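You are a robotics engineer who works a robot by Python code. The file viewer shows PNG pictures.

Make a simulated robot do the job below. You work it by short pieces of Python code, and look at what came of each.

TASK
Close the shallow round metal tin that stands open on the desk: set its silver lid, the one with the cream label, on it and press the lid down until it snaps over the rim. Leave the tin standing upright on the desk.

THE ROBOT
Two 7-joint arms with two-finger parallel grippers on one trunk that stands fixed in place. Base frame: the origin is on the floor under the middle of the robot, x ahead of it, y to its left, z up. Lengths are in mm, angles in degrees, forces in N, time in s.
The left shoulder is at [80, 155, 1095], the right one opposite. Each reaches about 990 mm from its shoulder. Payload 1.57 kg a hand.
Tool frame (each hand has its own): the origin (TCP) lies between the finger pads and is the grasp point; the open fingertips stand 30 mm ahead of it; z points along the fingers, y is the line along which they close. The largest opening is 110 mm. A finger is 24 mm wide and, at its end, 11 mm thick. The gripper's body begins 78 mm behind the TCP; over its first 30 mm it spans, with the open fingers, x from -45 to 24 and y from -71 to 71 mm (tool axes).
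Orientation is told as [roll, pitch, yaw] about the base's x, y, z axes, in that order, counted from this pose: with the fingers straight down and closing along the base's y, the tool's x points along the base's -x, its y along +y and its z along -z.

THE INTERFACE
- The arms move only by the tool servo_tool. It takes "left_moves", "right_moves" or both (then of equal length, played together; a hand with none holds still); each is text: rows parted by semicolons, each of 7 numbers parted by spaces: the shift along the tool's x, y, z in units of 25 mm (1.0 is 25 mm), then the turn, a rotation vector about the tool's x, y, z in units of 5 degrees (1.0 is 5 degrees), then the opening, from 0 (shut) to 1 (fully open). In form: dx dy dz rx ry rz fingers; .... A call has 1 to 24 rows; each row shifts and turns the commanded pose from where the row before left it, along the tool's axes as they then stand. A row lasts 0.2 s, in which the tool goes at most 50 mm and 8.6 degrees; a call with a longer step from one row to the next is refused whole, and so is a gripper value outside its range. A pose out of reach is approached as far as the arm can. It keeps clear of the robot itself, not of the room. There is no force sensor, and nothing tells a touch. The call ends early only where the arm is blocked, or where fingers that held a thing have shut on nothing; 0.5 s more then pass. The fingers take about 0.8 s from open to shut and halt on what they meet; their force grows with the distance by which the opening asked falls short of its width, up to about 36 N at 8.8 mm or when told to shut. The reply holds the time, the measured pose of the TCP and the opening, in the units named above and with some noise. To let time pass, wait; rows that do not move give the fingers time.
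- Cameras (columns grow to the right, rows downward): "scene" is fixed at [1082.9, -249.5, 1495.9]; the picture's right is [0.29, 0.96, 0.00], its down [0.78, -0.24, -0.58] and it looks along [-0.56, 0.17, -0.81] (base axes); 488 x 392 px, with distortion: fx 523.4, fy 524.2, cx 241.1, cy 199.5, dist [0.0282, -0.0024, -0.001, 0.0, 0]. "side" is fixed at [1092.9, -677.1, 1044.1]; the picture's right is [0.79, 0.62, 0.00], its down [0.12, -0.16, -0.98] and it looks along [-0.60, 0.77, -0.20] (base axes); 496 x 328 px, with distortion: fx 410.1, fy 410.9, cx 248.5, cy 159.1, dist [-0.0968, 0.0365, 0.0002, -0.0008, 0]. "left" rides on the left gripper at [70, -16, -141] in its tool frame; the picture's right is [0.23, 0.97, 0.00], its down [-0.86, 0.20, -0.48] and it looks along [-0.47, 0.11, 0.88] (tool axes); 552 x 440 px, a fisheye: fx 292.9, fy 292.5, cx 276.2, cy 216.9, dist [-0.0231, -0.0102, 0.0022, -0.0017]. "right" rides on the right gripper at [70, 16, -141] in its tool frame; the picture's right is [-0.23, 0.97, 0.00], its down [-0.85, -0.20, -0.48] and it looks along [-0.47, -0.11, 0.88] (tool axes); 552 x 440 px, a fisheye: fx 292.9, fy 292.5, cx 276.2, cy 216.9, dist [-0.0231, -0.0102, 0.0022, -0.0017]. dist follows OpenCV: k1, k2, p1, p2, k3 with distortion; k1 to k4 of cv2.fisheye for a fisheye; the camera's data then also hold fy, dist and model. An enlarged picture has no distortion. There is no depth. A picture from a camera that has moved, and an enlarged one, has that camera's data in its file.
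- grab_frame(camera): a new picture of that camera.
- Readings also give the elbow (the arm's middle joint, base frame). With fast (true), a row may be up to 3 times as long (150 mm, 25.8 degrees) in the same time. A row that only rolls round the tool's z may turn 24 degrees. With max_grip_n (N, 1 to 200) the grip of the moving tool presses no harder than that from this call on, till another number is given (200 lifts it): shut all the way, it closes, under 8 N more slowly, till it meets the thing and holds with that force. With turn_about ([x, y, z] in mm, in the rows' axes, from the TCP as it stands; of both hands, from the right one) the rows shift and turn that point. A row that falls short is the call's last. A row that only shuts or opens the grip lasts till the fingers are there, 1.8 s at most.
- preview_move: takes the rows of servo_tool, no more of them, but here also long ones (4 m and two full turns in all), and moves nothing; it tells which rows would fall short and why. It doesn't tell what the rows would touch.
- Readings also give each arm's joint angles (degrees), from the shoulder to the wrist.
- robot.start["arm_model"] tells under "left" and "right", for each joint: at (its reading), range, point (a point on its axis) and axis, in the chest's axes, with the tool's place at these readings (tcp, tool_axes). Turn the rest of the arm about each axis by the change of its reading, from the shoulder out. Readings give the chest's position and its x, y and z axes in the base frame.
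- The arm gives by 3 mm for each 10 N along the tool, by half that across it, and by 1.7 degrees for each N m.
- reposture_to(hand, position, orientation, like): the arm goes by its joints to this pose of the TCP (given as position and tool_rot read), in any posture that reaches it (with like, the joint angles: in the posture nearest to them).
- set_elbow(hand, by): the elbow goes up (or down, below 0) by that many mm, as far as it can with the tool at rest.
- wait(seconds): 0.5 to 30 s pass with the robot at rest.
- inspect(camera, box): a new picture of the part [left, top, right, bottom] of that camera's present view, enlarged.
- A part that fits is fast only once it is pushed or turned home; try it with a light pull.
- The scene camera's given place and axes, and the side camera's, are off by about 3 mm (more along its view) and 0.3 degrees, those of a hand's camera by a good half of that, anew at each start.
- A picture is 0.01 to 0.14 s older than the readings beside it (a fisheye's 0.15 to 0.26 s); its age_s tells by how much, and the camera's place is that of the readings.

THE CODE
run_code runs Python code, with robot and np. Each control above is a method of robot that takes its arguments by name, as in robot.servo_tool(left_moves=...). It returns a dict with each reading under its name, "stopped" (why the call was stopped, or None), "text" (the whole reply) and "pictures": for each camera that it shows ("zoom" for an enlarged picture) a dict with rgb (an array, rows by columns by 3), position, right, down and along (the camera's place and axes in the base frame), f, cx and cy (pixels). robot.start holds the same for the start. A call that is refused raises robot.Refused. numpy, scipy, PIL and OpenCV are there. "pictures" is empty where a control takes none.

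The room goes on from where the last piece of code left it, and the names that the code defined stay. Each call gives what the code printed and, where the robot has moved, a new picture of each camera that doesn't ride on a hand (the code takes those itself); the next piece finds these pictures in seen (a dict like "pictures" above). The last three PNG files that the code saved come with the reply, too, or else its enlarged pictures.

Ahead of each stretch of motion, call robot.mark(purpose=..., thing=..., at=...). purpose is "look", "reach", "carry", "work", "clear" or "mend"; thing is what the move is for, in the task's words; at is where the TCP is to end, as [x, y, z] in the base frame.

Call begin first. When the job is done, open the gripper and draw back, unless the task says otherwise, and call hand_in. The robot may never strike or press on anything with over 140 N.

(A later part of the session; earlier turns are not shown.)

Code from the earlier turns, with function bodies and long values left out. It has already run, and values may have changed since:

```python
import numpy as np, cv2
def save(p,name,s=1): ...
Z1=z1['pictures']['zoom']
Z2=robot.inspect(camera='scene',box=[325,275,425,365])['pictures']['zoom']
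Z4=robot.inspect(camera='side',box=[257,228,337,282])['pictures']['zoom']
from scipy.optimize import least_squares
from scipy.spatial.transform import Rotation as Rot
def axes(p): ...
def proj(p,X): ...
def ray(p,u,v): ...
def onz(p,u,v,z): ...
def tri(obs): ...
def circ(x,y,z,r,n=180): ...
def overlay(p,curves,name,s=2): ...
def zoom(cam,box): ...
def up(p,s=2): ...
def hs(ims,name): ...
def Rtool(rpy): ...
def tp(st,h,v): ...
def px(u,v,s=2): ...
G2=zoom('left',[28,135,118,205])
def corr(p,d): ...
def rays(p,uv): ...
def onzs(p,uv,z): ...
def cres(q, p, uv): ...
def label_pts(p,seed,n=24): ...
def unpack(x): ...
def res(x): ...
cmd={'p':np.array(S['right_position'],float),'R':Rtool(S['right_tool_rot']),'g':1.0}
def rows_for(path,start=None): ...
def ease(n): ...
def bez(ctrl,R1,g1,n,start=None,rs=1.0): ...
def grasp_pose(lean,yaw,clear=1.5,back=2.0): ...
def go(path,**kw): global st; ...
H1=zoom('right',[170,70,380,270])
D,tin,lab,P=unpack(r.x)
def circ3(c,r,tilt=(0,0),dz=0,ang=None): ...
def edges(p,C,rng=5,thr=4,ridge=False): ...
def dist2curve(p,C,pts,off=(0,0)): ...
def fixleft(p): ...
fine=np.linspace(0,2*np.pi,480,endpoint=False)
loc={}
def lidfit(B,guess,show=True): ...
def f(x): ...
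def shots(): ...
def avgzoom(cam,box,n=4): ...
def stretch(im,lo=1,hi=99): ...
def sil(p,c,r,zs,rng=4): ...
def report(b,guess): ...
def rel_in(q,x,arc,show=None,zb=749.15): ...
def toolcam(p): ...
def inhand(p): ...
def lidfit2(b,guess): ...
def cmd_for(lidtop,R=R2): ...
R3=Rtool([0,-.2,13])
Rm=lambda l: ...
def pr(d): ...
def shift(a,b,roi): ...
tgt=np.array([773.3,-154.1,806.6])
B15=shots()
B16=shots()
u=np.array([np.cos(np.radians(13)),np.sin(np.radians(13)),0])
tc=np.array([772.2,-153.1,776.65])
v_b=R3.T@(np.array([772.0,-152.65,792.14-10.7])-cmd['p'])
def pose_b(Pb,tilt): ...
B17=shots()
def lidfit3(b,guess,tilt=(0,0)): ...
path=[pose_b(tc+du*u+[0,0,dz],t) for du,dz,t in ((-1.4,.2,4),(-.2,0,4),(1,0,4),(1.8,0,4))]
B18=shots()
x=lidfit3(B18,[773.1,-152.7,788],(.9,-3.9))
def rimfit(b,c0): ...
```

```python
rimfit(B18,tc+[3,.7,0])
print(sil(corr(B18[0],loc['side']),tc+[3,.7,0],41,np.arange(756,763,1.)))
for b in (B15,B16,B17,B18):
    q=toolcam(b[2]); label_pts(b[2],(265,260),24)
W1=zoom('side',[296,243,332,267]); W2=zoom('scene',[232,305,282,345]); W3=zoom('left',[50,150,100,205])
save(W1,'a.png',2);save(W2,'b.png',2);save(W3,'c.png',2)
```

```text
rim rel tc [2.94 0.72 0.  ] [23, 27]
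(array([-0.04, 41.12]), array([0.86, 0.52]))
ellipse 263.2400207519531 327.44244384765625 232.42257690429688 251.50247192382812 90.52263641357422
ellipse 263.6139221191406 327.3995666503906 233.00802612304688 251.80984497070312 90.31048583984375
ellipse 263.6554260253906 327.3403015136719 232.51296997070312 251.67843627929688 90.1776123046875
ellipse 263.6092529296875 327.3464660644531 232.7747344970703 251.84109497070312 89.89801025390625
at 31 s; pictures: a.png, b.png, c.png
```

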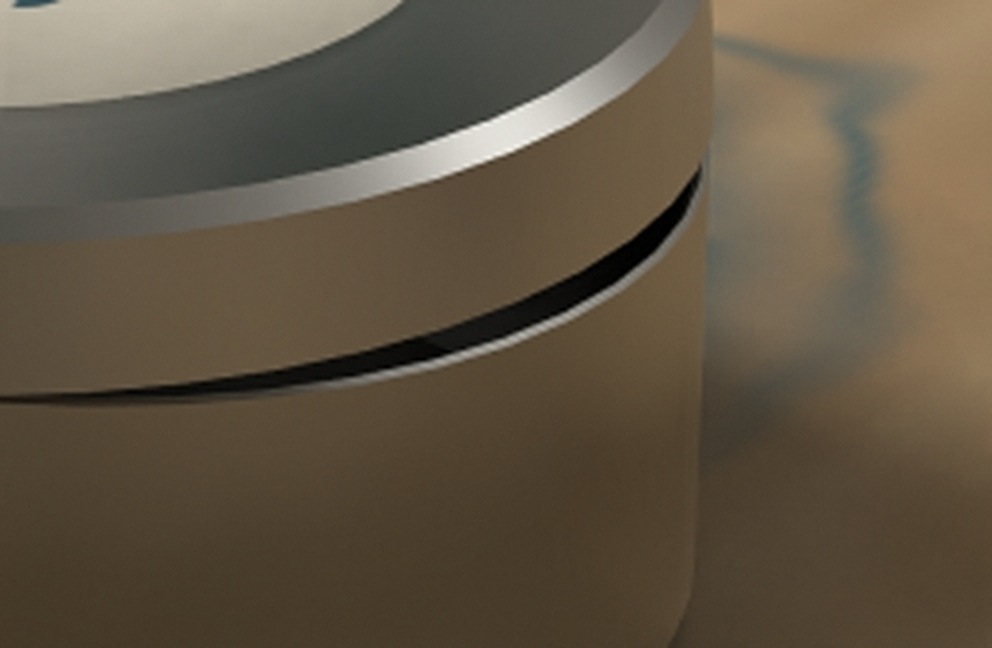

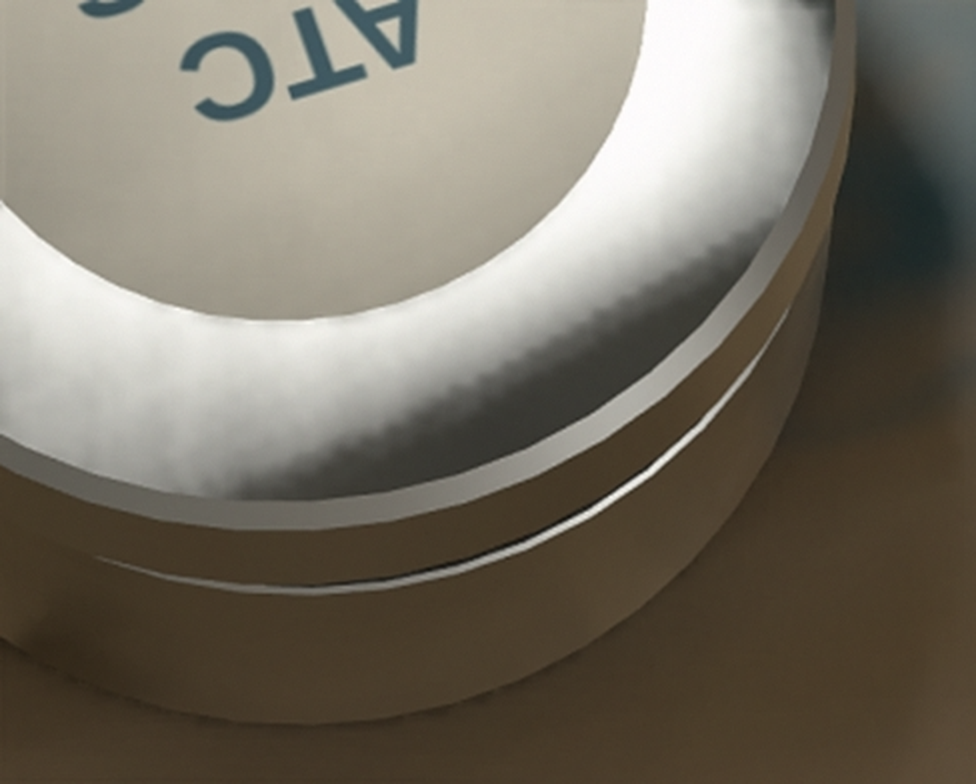

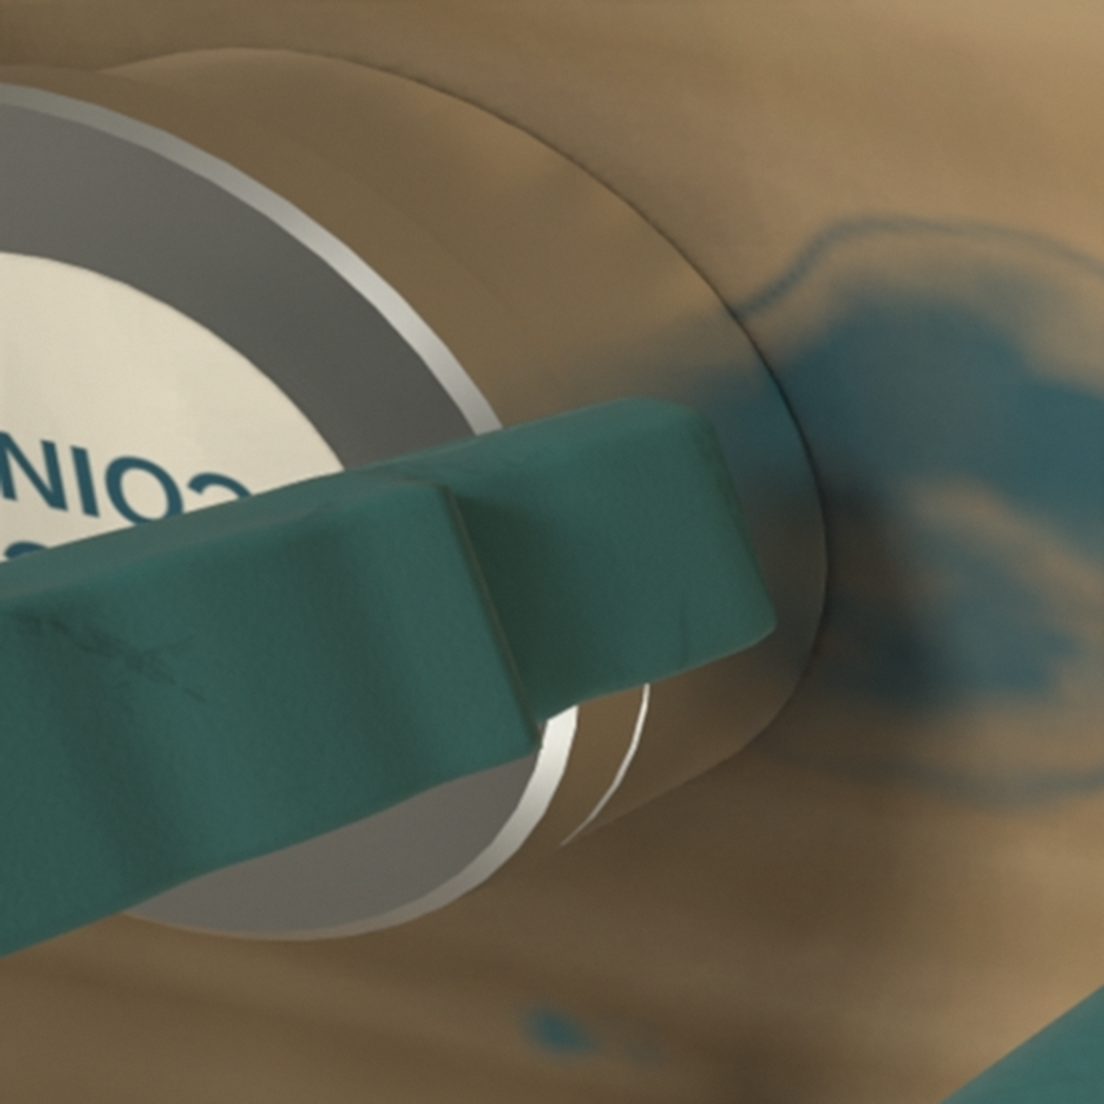

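```python
path=[pose_b(tc+du*u+[0,0,dz],t) for du,dz,t in ((1.8,1.2,4),(2.2,1.7,4),(3.4,1.7,4),(4.6,1.7,4))]
robot.mark(purpose='mend',thing='centre the silver lid against the rim of the tin',at=[float(v) for v in path[-1][0]])
o=go(path)
B19=shots()
x=lidfit3(B19,[775.4,-152.1,789],(.9,-3.9))
rimfit(B19,tc+[3.8,.9,0])
print(sil(corr(B19[0],loc['side']),tc+[3,.7,0],41,np.arange(756,763,1.)))
save(B19[0],'a.png',2);save(B19[1],'b.png',2)
```

```text
stopped None t 32.0 cmd [ 775.85 -154.01  807.5 ] pos [774.3, -153.8, 808.8] [0.1, -4.4, 13.0] open 86.0 [0.7, 64.2, -0.3, 62.4, -10.4, 49.3, -7.7] [449.9, -179.6, 1227.7]
lid top [ 774.94 -152.25  788.59    1.19   -4.01] bottom centre [ 775.69 -152.03  777.92] rel tc [3.49 1.07 1.27] tin side shift [-0.02 39.12]
rim rel tc [4.57 1.02 0.  ] [24, 27]
(array([ 1.54, 41.14]), array([0.86, 0.52]))
at 32 s; pictures: scene, side, a.png, b.png
```

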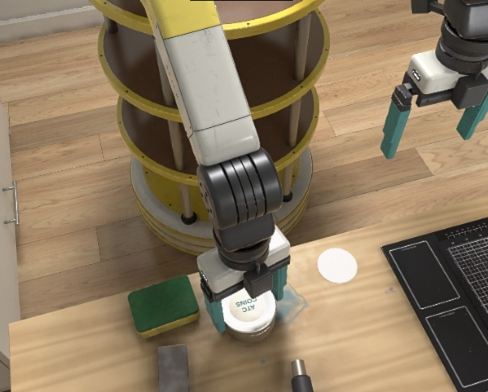

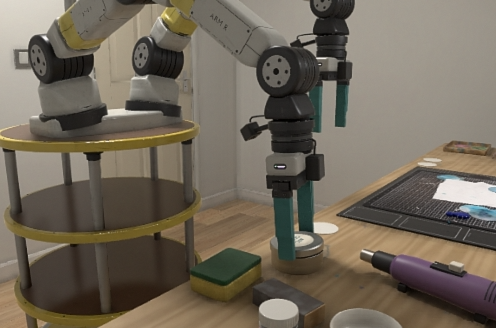

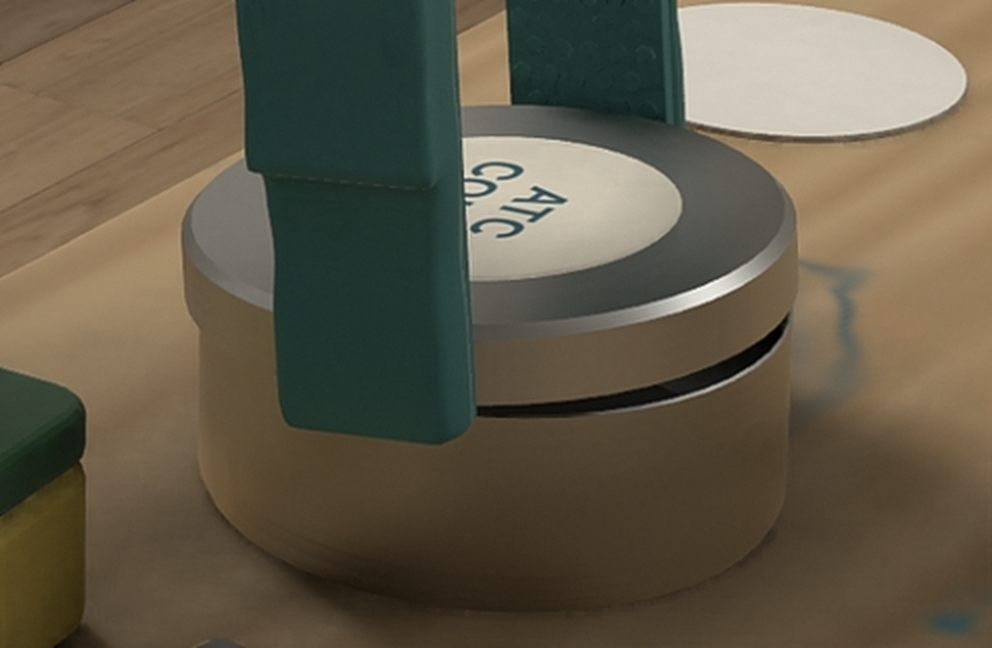

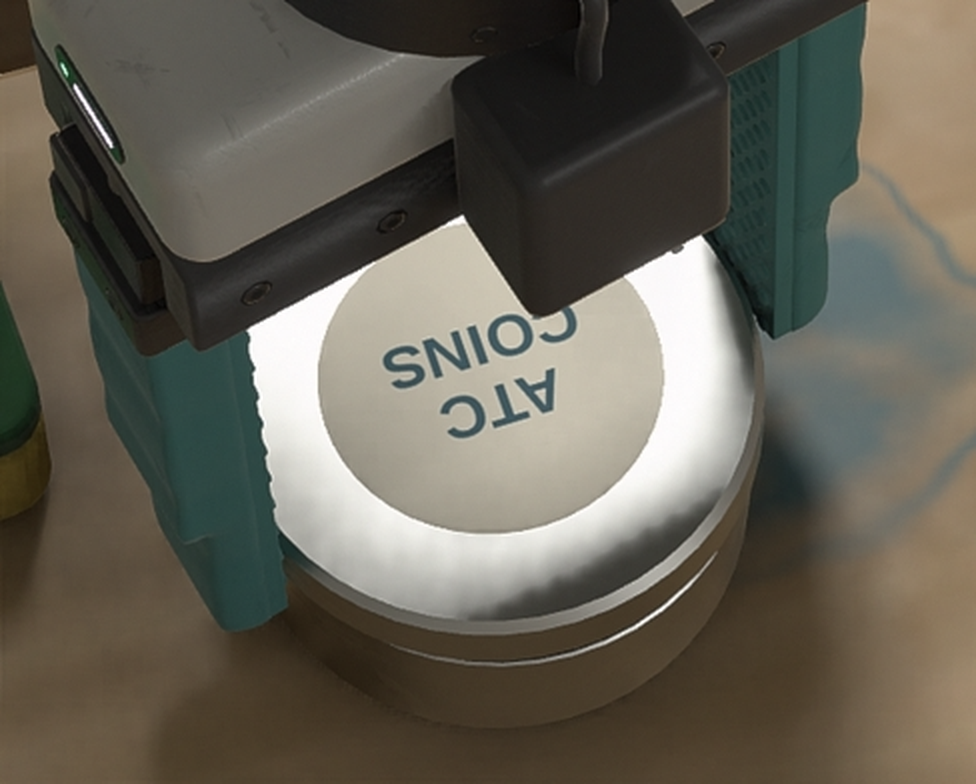

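```python
def radial(q,c,r,tilt,dz,arc,rng,thr,ridge,n=600):
    a=np.radians(np.linspace(*arc,n)); E=edges(q,circ3(c,r,tilt,dz,ang=a),rng,thr,ridge)[1:-1]
    R=Rot.from_rotvec(np.radians([tilt[0],tilt[1],0])).as_matrix(); c0=np.array(c[:3])+R[:,2]*dz
    d=rays(q,E); o=q['position']; X=o+d*(((c0-o)@R[:,2])/(d@R[:,2]))[:,None]; L=(X-c0)@R
    return np.arctan2(L[:,1],L[:,0]),np.hypot(L[:,0],L[:,1])
def spectrum(th,r,Ns=range(8,80),name=''):
    Bs=np.c_[np.ones(len(th)),np.cos(th),np.sin(th),np.cos(2*th),np.sin(2*th)]
    k=np.ones(len(th),bool)
    for _ in range(4):
        e=r-Bs@np.linalg.lstsq(Bs[k],r[k],rcond=None)[0]; k=abs(e)<3*1.48*np.median(abs(e))
    out=[]
    for N in Ns:
        co=np.linalg.lstsq(np.c_[Bs,np.cos(N*th),np.sin(N*th)][k],r[k],rcond=None)[0][-2:]
        out.append((round(float(np.hypot(*co)),3),N,round(float(np.degrees(np.arctan2(co[1],co[0]))/N),2)))
    print(name,k.sum(),'rms',e[k].std().round(3),sorted(out)[::-1][:4],'N48',[o for o in out if o[1]==48])
Ns=range(24,80)
for c,p in (('side',Z4),('scene',Z1),('left',G2)):
    spectrum(*radial(corr(p,loc[c]),tin,40.63,(0,0),0,(0,360),2.5,3,True,1200),Ns,'tin start '+c)
spectrum(*radial(corr(Z2,D['scene']),lab,41.07,(0,0),-.2,(0,360),3,3,False,1200),Ns,'lid start scene')
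spectrum(*radial(corr(H1,D['right']),lab,41.07,(0,0),-.2,(0,360),4,2,False,1200),Ns,'lid start hand')
tn=tc+[4.57,1.02,0]
W2=avgzoom('scene',[215,280,285,340]); W1=avgzoom('side',[262,228,336,276])
spectrum(*radial(corr(W2,loc['scene']),tn,40.63,(0,0),0,(-45,45),2.5,3,True,400),Ns,'tin now scene')
spectrum(*radial(corr(W1,loc['side']),tn,40.63,(0,0),0,(-50,20),2.5,3,True,400),Ns,'tin now side')
spectrum(*radial(corr(W2,loc['scene']),x,41.07,x[3:5],-.2,(-70,80),3,3,False,600),Ns,'lid now scene')
# text direction of the label at the start
q=corr(H1,D['right']); a=onz(q,*px(455,588),lab[2]); b=onz(q,*px(627,584),lab[2]); print(np.degrees(np.arctan2(*(b-a)[1::-1])))
```

```text
tin start side 970 rms 0.104 [(0.031, 48, -1.34), (0.016, 51, -2.02), (0.016, 33, -3.76), (0.015, 29, 2.17)] N48 [(0.031, 48, -1.34)]
tin start scene 275 rms 0.061 [(0.03, 30, -1.99), (0.028, 46, -2.62), (0.028, 32, 1.6), (0.027, 48, -0.61)] N48 [(0.027, 48, -0.61)]
tin start left 1191 rms 0.084 [(0.029, 48, -0.8), (0.006, 76, 2.33), (0.006, 73, -1.86), (0.006, 66, -0.96)] N48 [(0.029, 48, -0.8)]
lid start scene 1198 rms 0.036 [(0.034, 48, -0.12), (0.005, 47, 3.63), (0.004, 72, -1.51), (0.003, 79, -0.1)] N48 [(0.034, 48, -0.12)]
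lid start hand 1175 rms 0.037 [(0.027, 48, 0.18), (0.016, 47, -0.21), (0.008, 49, -3.12), (0.006, 77, 2.28)] N48 [(0.027, 48, 0.18)]
tin now scene 385 rms 0.045 [(0.029, 47, -0.32), (0.026, 48, -0.33), (0.026, 46, -0.41), (0.019, 49, -0.5)] N48 [(0.026, 48, -0.33)]
tin now side 338 rms 0.059 [(0.038, 47, -0.86), (0.037, 46, -0.66), (0.036, 48, -1.04), (0.033, 45, -0.43)] N48 [(0.036, 48, -1.04)]
lid now scene 536 rms 0.034 [(0.036, 48, 0.47), (0.03, 49, 0.6), (0.025, 47, 0.38), (0.013, 50, 0.78)] N48 [(0.036, 48, 0.47)]
90.0157346531966
at 32 s; pictures: 164_zoom.png, 165_zoom.png, 166_zoom.png
```

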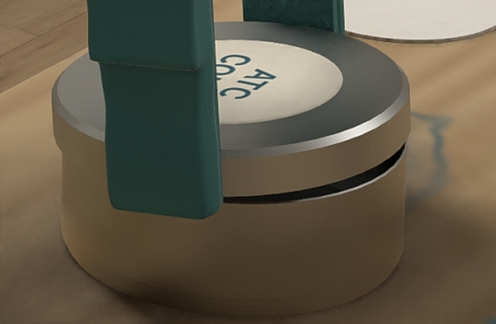

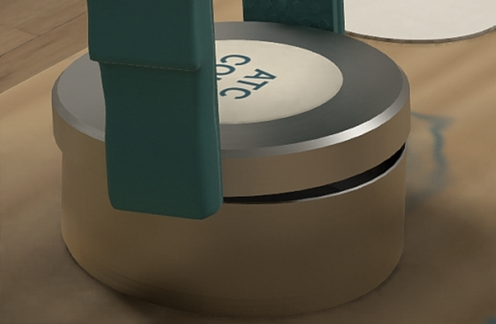

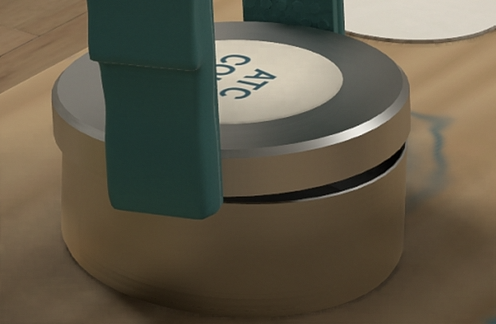

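```python
Pb=tc+4.6*u+[0,0,1.7]
path=[pose_b(Pb+d,t) for d,t in (([-.1,0,.1],3),([0,0,.1],1.4),([.5,0,0],.3),([1.0,-.1,-.3],0))]
Pb=Pb+[1.0,-.1,-.3]
robot.mark(purpose='mend',thing='level and centre the silver lid over the rim of the tin',at=[float(v) for v in path[-1][0]])
o=go(path)
def shots():
    return zoom('side',[258,222,342,278]),zoom('scene',[205,274,289,344]),zoom('right',[190,95,370,255]),zoom('left',[20,135,100,215])
def measure(b,guess,tguess):
    V=[corr(b[0],loc['side']),corr(b[1],loc['scene'])]; x=np.r_[guess,0,0,27.05,41.07]
    for rng in (10,4):
        Es=[edges(q,circ3(x,27.05,x[3:5]),rng,6) for q in V]
        x[:5]=least_squares(lambda x:np.concatenate([dist2curve(q,circ3(x,27.05,x[3:5],ang=fine),E) for q,E in zip(V,Es)]),x[:5],loss='soft_l1',f_scale=.4).x
    Es2=[edges(q,circ3(x,41.07,x[3:5],-.2),2.2,4) for q in V]
    rr=least_squares(lambda x:np.concatenate([dist2curve(q,circ3(x,x[5],x[3:5],ang=fine),E) for q,E in zip(V,Es)]+[dist2curve(q,circ3(x,x[6],x[3:5],-.2,ang=fine),E) for q,E in zip(V,Es2)]),x,loss='soft_l1',f_scale=.3); x=rr.x
    t=np.r_[tguess[:2],749.15]; a=np.radians(np.linspace(-80,45,70))
    for rng in (5,3):
        E2=edges(V[1],circ3(t-[.7,0,0],41,ang=a),rng,.6)[1:-1]
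        r2=least_squares(lambda c:dist2curve(V[1],circ3([c[0]-.7,c[1],749.15],41.05,ang=fine),E2),t[:2],loss='soft_l1',f_scale=.3); t[:2]=r2.x
    st_,n1=sil(V[0],t,41,np.arange(756,764,1.)); sl_=sil(V[0],t,42.6,np.arange(x[2]-9,x[2]-3,.5))[0]
    d=t[:2]-V[1]['position'][:2]; d/=np.linalg.norm(d); n2=np.array([d[1],-d[0]])
    T=t[:2]+np.linalg.solve(np.array([n1,n2]),[st_[0],0])
    off=np.linalg.solve(np.array([n1,n2]),[sl_[0]-st_[0],(x[:2]-t[:2])@n2])
    print('lid',x,'gap',round(x[2]-787.35,2),'| tin',T,len(E2),'| fit lid-tin',x[:2]-T,'| sil lid-tin',off,'| vs rim',x[:2]-tguess[:2])
    return x,T
B20=shots(); x,T=measure(B20,[776.8,-152.1,788.4],tn)
save(B20[0],'a.png',2);save(B20[1],'b.png',2)
```

```text
stopped None t 33.1 cmd [ 778.83 -153.65  807.21] pos [778.2, -152.2, 809.3] [-0.2, -0.6, 13.0] open 86.0 [0.0, 67.6, -0.6, 54.8, -10.4, 57.2, -7.8] [455.4, -173.4, 1205.0]
lid [ 777.93 -151.61  789.32   -0.07    0.14   27.06   41.12] gap 1.97 | tin [ 777.05 -151.57] 62 | fit lid-tin [ 0.88 -0.04] | sil lid-tin [ 1.25 -0.16] | vs rim [1.16 0.47]
at 33 s; pictures: scene, side, a.png, b.png
```

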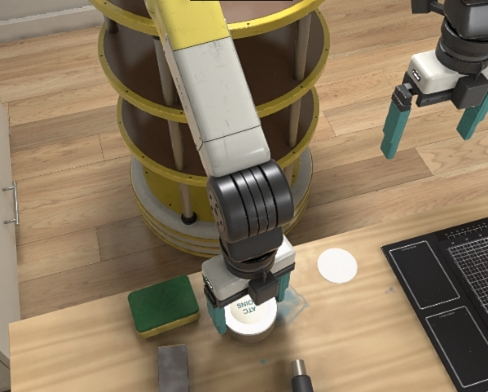

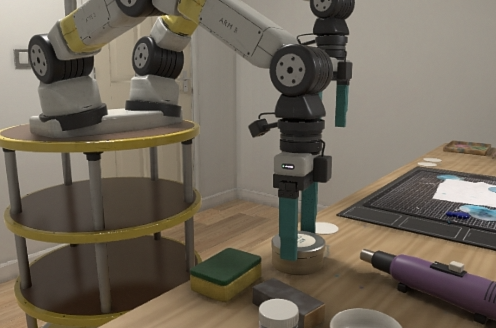

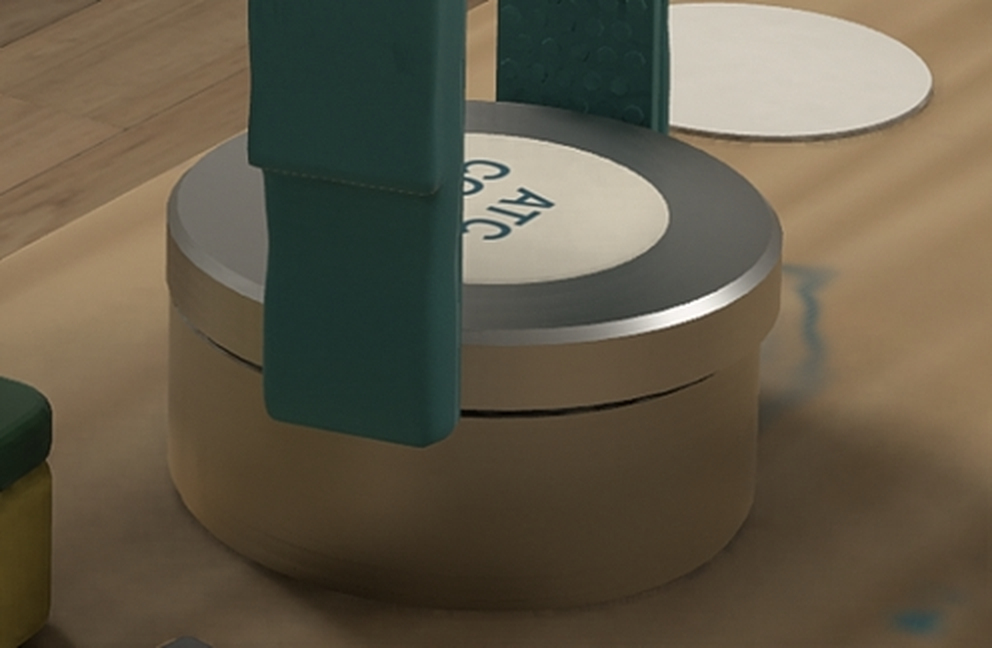

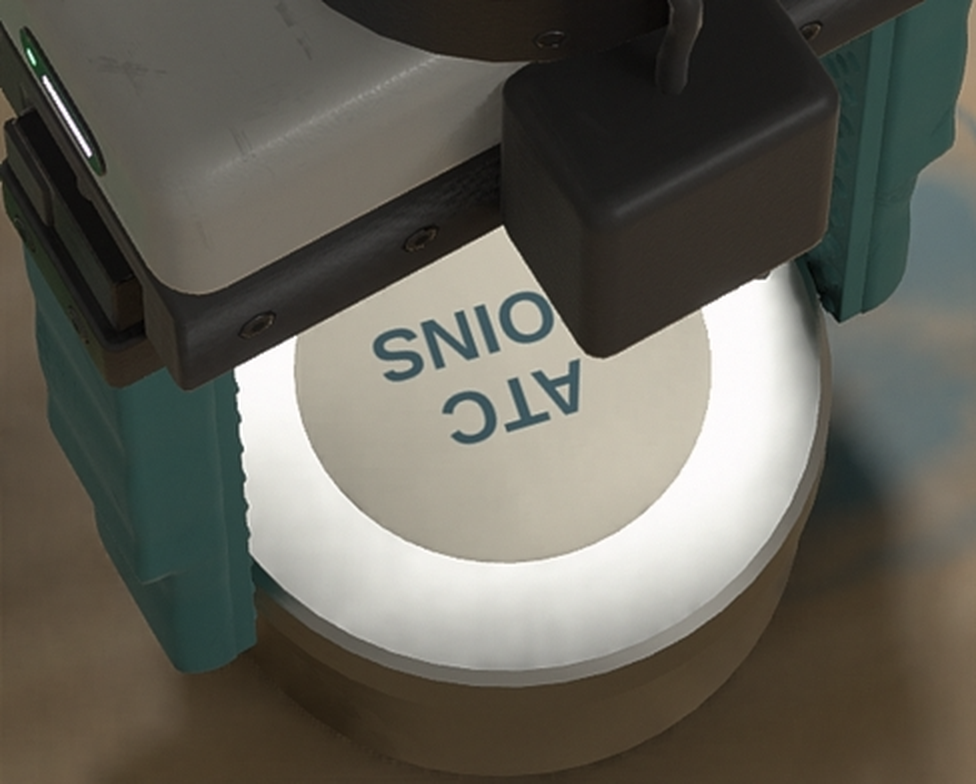

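```python
def step(d,n=2):
    global Pb,x,T,Bn
    d=np.array(d,float); path=[pose_b(Pb+d*s,0) for s in ease(n)]; Pb=Pb+d
    z0=st['right_position'][2]; o=go(path); Bn=shots()
    dz=o['right_position'][2]-z0
    x,T=measure(Bn,[T[0],T[1],x[2]+dz],T); save(Bn[0],'a.png',2)
step([-1.3,.15,-1.4])
```

```text
stopped None t 33.6 cmd [ 777.53 -153.5   805.81] pos [777.2, -154.0, 807.3] [-0.2, -0.6, 13.0] open 86.0 [0.1, 67.5, -0.6, 55.2, -10.4, 56.9, -7.8] [456.8, -172.3, 1208.7]
lid [ 776.76 -152.01  788.19   -0.07    0.13   27.03   41.1 ] gap 0.84 | tin [ 777.06 -151.56] 64 | fit lid-tin [-0.29 -0.45] | sil lid-tin [ 0.01 -0.54] | vs rim [-0.28 -0.44]
at 34 s; pictures: scene, side, a.png
```

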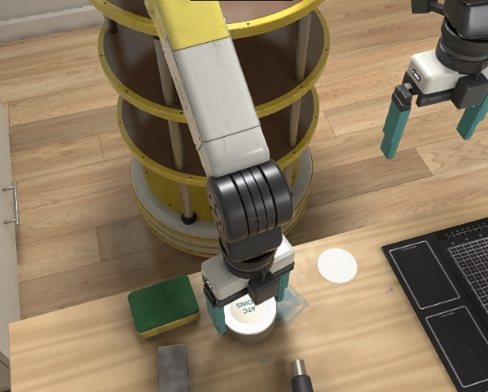

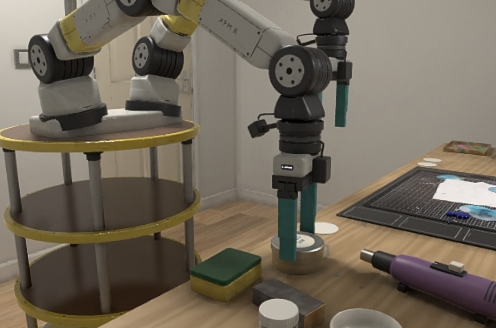

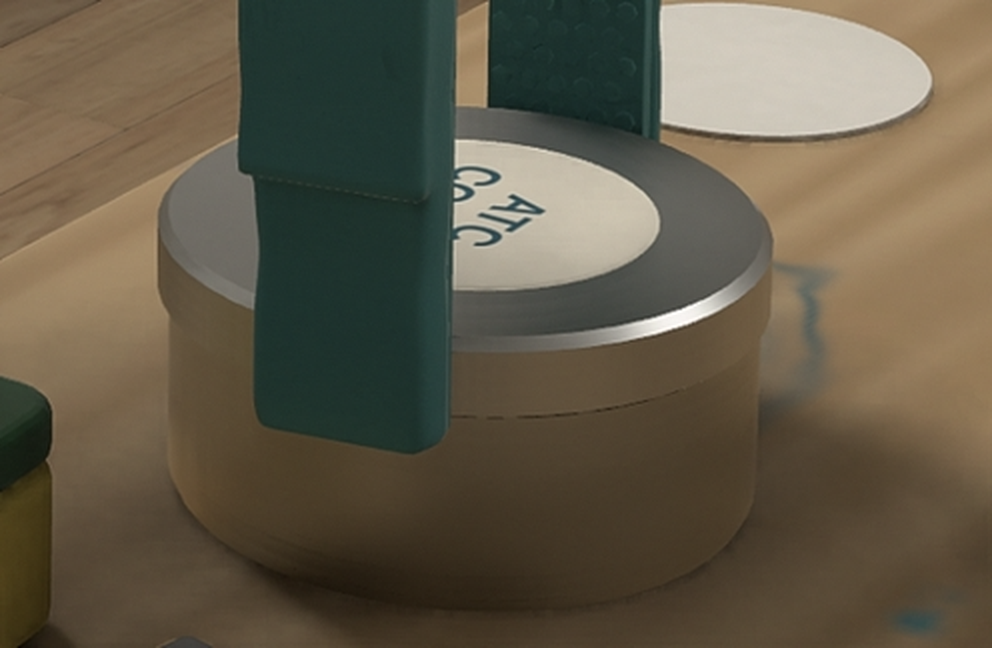

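```python
robot.mark(purpose='carry',thing='set the silver lid centred on the rim of the tin',at=[777.0,-153.0,806.5])
step([-.1,.25,-.9])
```

```text
stopped None t 34.1 cmd [ 777.43 -153.25  804.91] pos [777.7, -152.8, 807.1] [-0.2, -0.6, 13.0] open 86.0 [0.0, 67.4, -0.6, 55.4, -10.4, 56.7, -7.7] [456.8, -172.3, 1208.7]
lid [ 776.13 -151.59  787.62   -0.1     0.19   27.03   41.09] gap 0.27 | tin [ 777.06 -151.59] 62 | fit lid-tin [-0.93 -0.  ] | sil lid-tin [-0.6  -0.11] | vs rim [-0.92 -0.03]
at 34 s; pictures: scene, side, a.png
```

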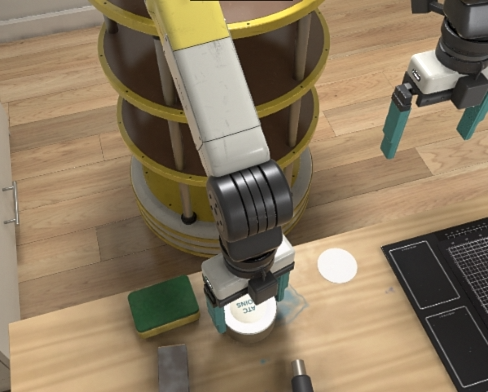

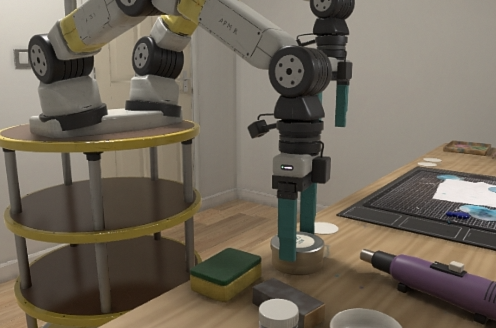

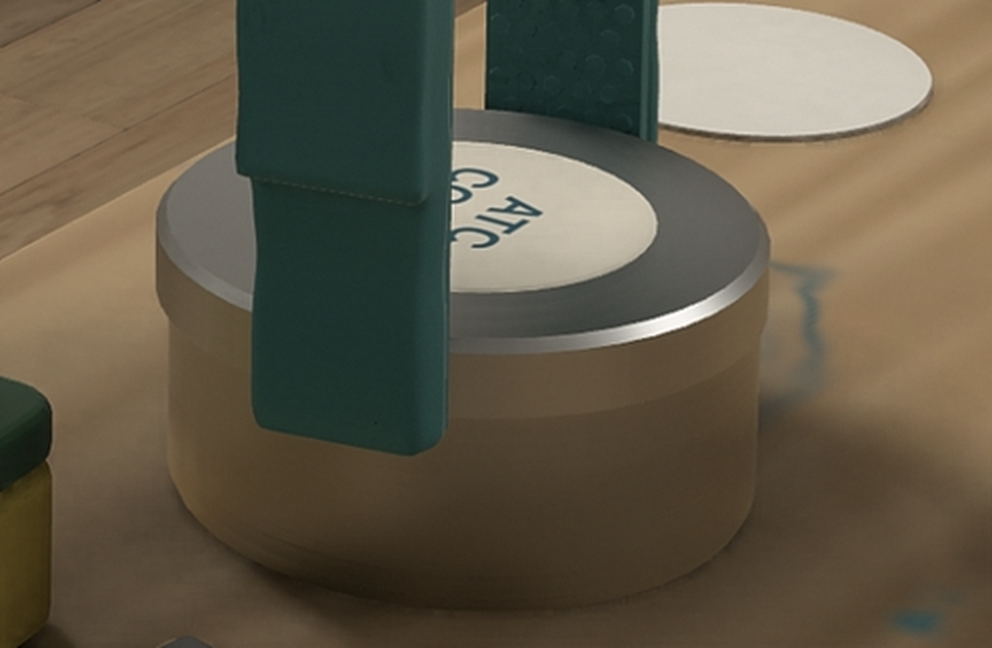

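```python
step([.35,0,-.3],1)
```

```text
stopped None t 34.4 cmd [ 777.78 -153.25  804.61] pos [777.7, -152.8, 807.1] [-0.2, -0.6, 13.0] open 86.0 [0.0, 67.4, -0.6, 55.4, -10.4, 56.7, -7.7] [456.8, -172.3, 1208.7]
lid [ 776.15 -151.57  787.59   -0.07    0.14   27.02   41.08] gap 0.24 | tin [ 777.07 -151.57] 62 | fit lid-tin [-0.91  0.01] | sil lid-tin [-0.6  -0.09] | vs rim [-0.91  0.02]
at 34 s; pictures: scene, side, a.png
```

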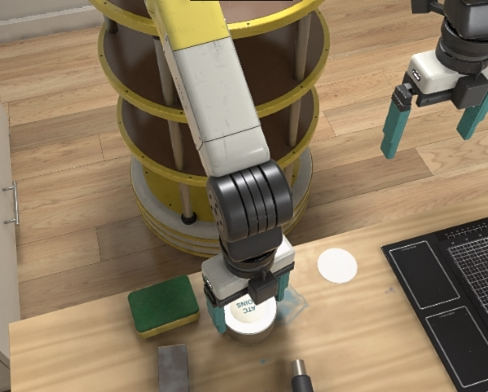

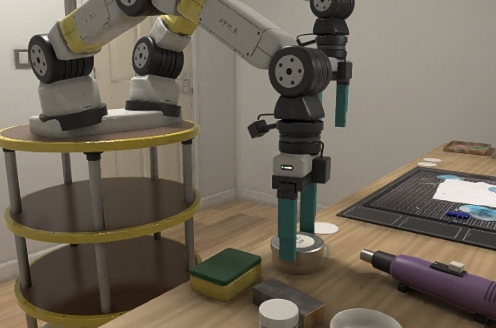

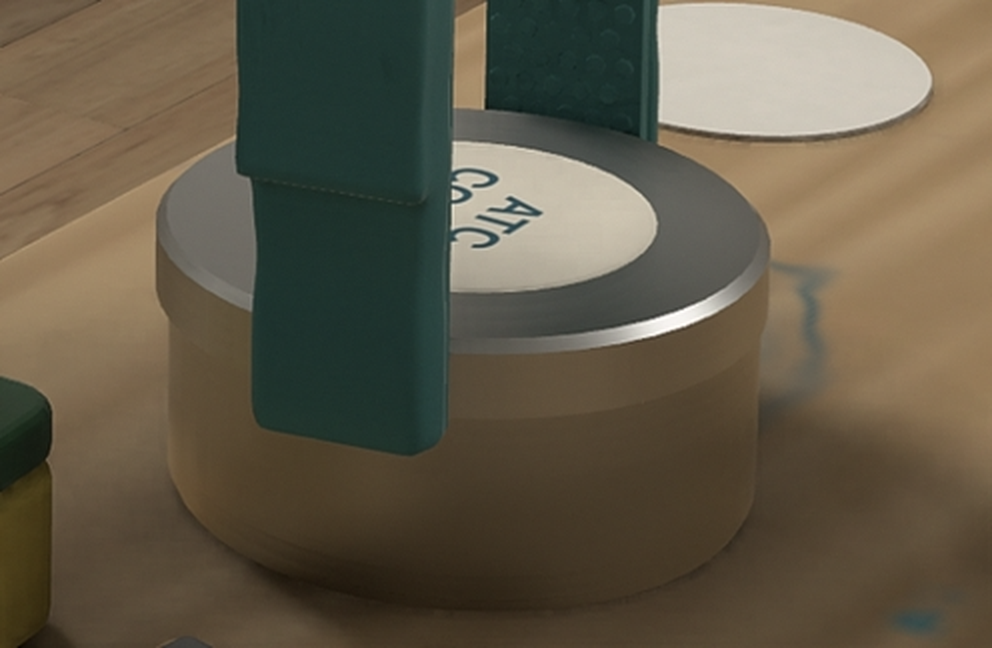

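```python
Bn=shots(); x,T=measure(Bn,x[:3],T)
if x[0]<776.35: step([.35,0,0],2)
```

```text
lid [ 776.14 -151.57  787.63   -0.1     0.22   27.03   41.09] gap 0.28 | tin [ 777.07 -151.59] 63 | fit lid-tin [-0.93  0.02] | sil lid-tin [-0.6  -0.09] | vs rim [-0.93  0.  ]
stopped None t 35.1 cmd [ 778.13 -153.25  804.61] pos [777.2, -152.1, 806.2] [-0.2, -0.5, 13.0] open 86.0 [0.1, 67.7, -0.6, 54.8, -10.3, 57.1, -7.8] [457.1, -176.5, 1205.0]
lid [ 777.11 -152.19  787.51   -0.01    0.18   27.02   41.07] gap 0.16 | tin [ 777.89 -152.13] 61 | fit lid-tin [-0.78 -0.05] | sil lid-tin [-0.5  -0.15] | vs rim [ 0.04 -0.59]
at 35 s; pictures: scene, side, a.png
```

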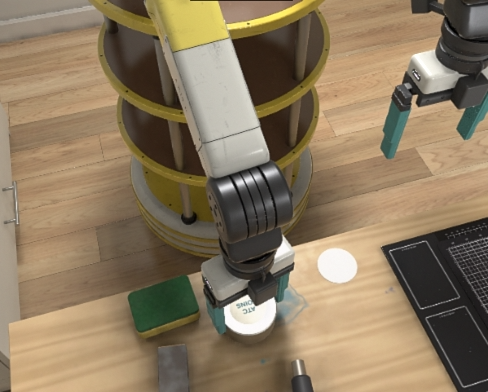

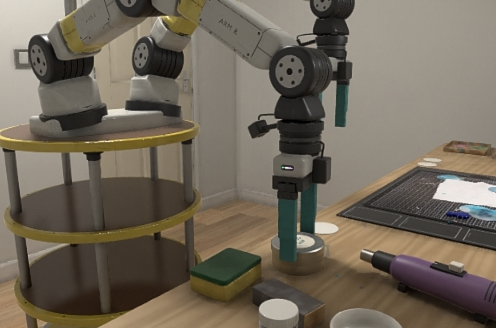

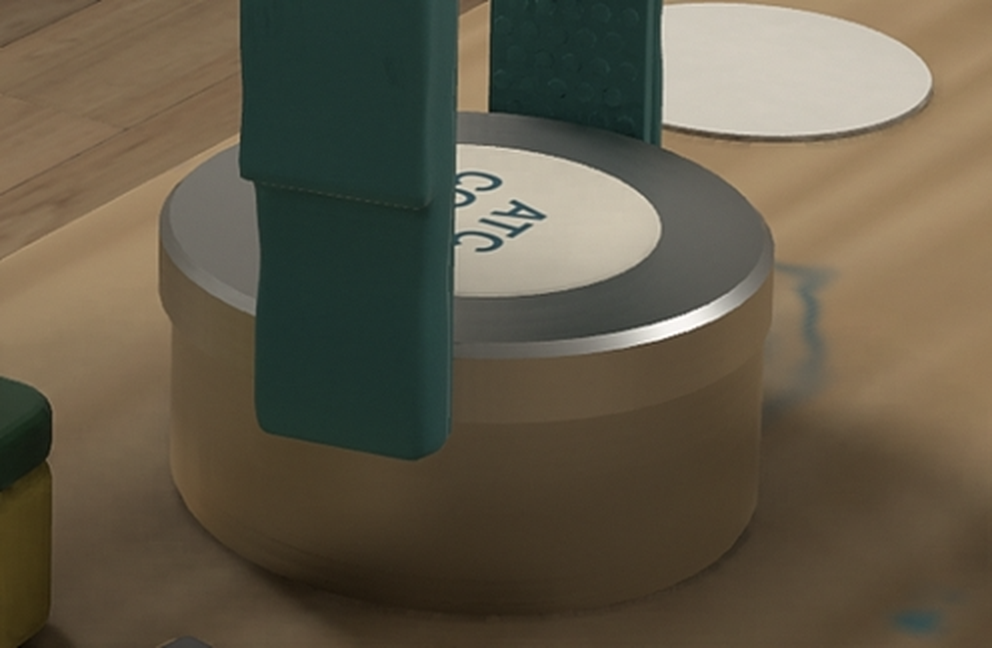

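```python
robot.mark(purpose='work',thing='press the silver lid down until it snaps over the rim',at=[779.0,-152.5,798.0])
d=np.array([1.5,.6,-11]); path=[pose_b(Pb+d*s,0) for s in ease(6)]; Pb=Pb+d
o=go(path); Bn=shots(); save(Bn[0],'a.png',2)
x,T=measure(Bn,[779.5,-151.6,787.1],np.array([779.8,-151.5]))
```

```text
stopped None t 36.4 cmd [ 779.63 -152.65  793.61] pos [779.3, -153.0, 807.0] [-0.1, -0.3, 13.0] open 86.0 [0.2, 68.5, -0.6, 53.4, -10.3, 58.0, -8.0] [459.3, -175.7, 1201.4]
lid [ 777.89 -152.02  787.05    0.08    0.15   26.93   40.98] gap -0.3 | tin [ 778.24 -151.79] 28 | fit lid-tin [-0.35 -0.24] | sil lid-tin [-0.26 -0.26] | vs rim [-1.91 -0.52]
at 36 s; pictures: scene, side, a.png
```

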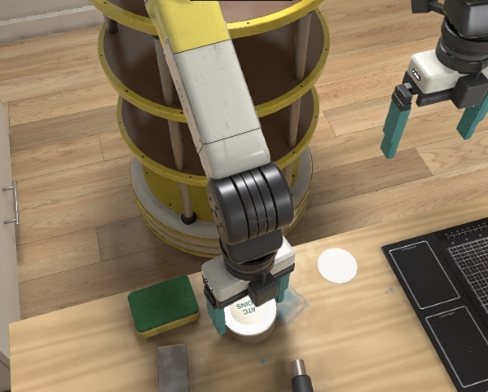

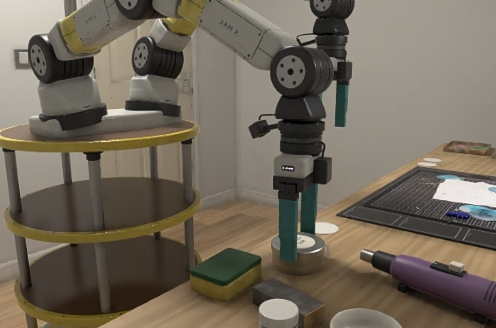

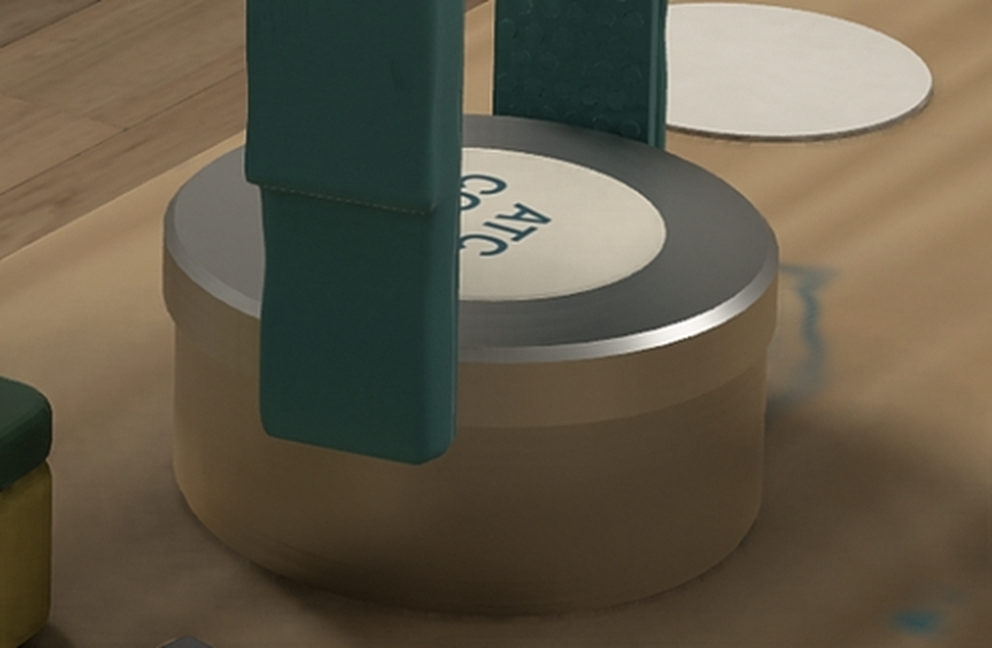

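```python
x,T=measure(Bn,x[:3],T)
d=np.array([2.5,1.5,-1]); path=[pose_b(Pb+d*s,0) for s in ease(4)]; Pb=Pb+d
o=go(path); Bn=shots(); save(Bn[0],'a.png',2)
x,T=measure(Bn,[778.6,-151.6,787.0+o['right_position'][2]-806.5],T+[.6,.3]); x,T=measure(Bn,x[:3],T)
```

```text
lid [ 777.89 -152.02  787.05    0.09    0.16   26.93   40.98] gap -0.3 | tin [ 778.37 -152.01] 61 | fit lid-tin [-0.48 -0.01] | sil lid-tin [-0.38 -0.04] | vs rim [-0.35 -0.23]
stopped None t 37.4 cmd [ 782.13 -151.15  792.61] pos [782.9, -152.7, 807.1] [-0.2, -0.3, 13.0] open 86.0 [0.1, 69.2, -0.5, 51.9, -10.3, 58.8, -8.0] [460.0, -171.5, 1195.3]
lid [ 780.91 -151.33  787.02   -0.      0.36   26.96   41.01] gap -0.33 | tin [ 780.2 -153.2] 44 | fit lid-tin [0.7  1.88] | sil lid-tin [-1.38  2.55] | vs rim [1.94 0.38]
lid [ 780.94 -151.33  787.02    0.02    0.33   26.94   40.99] gap -0.33 | tin [ 782.39 -153.22] 38 | fit lid-tin [-1.45  1.89] | sil lid-tin [-1.33  1.85] | vs rim [0.74 1.87]
at 37 s; pictures: scene, side, a.png
```

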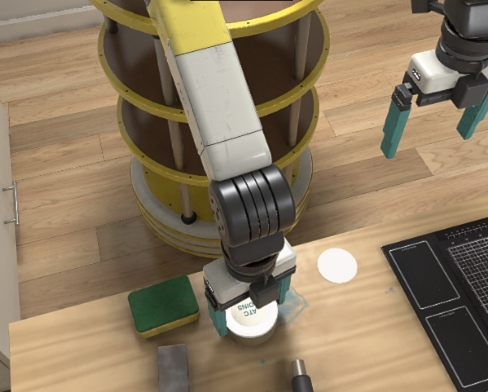

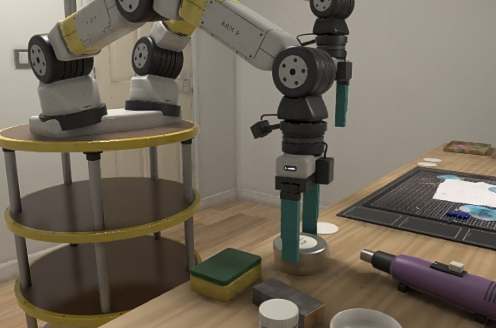

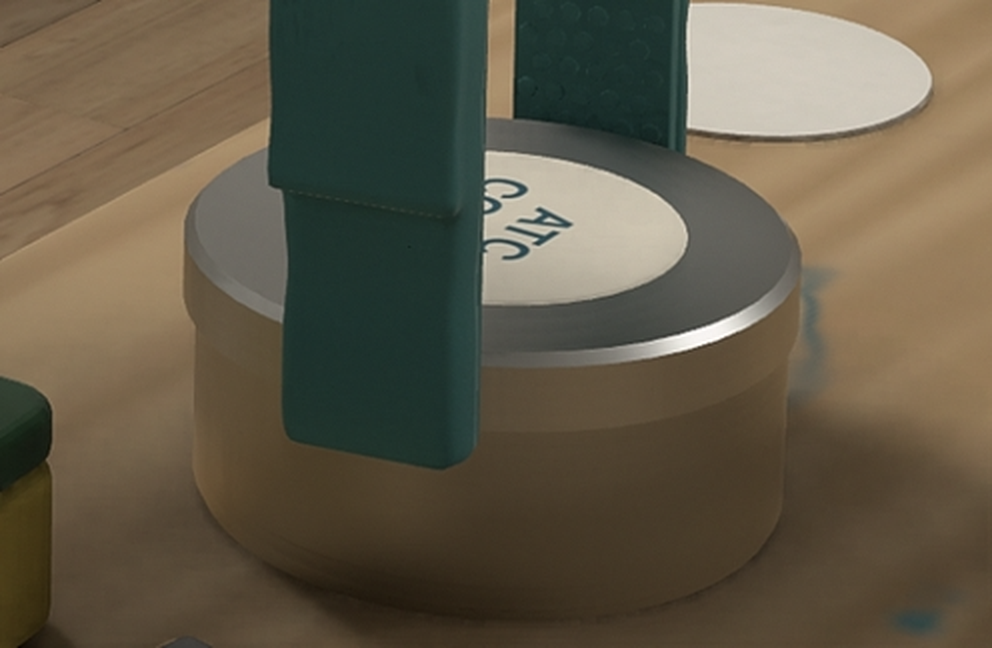

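```python
def shots():
    return zoom('side',[260,222,344,278]),zoom('scene',[205,276,293,348]),zoom('right',[190,95,370,255]),zoom('left',[20,135,100,215])
Bn=shots()
x,T=measure(Bn,x[:3],np.array([781.3,-151.3])); x,T=measure(Bn,x[:3],T)
rel_in(corr(Bn[2],D['right']),x,(140,230),'c.png')
print(st['chest position'],st['chest axes'])
save(Bn[0],'a.png',2);save(Bn[1],'b.png',2)
```

```text
lid [ 780.93 -151.33  787.01    0.02    0.33   26.94   40.99] gap -0.34 | tin [ 781.39 -151.39] 62 | fit lid-tin [-0.46  0.06] | sil lid-tin [-0.34  0.02] | vs rim [-0.37 -0.03]
lid [ 780.93 -151.33  787.01    0.02    0.33   26.94   40.99] gap -0.34 | tin [ 781.39 -151.39] 62 | fit lid-tin [-0.46  0.06] | sil lid-tin [-0.34  0.02] | vs rim [-0.46  0.06]
lid [ 781.75 -151.25   26.97] tin [ 782.6  -151.49   41.2 ] 65 lid-tin [-0.84  0.23] across view [0.01 1.  ] 0.228722418737955
[83.7, -0.7, 1094.9] [[1.0, -0.0001, -0.0024], [0.0001, 1.0, -0.0001], [0.0024, 0.0001, 1.0]]
at 37 s; pictures: c.png, a.png, b.png
```

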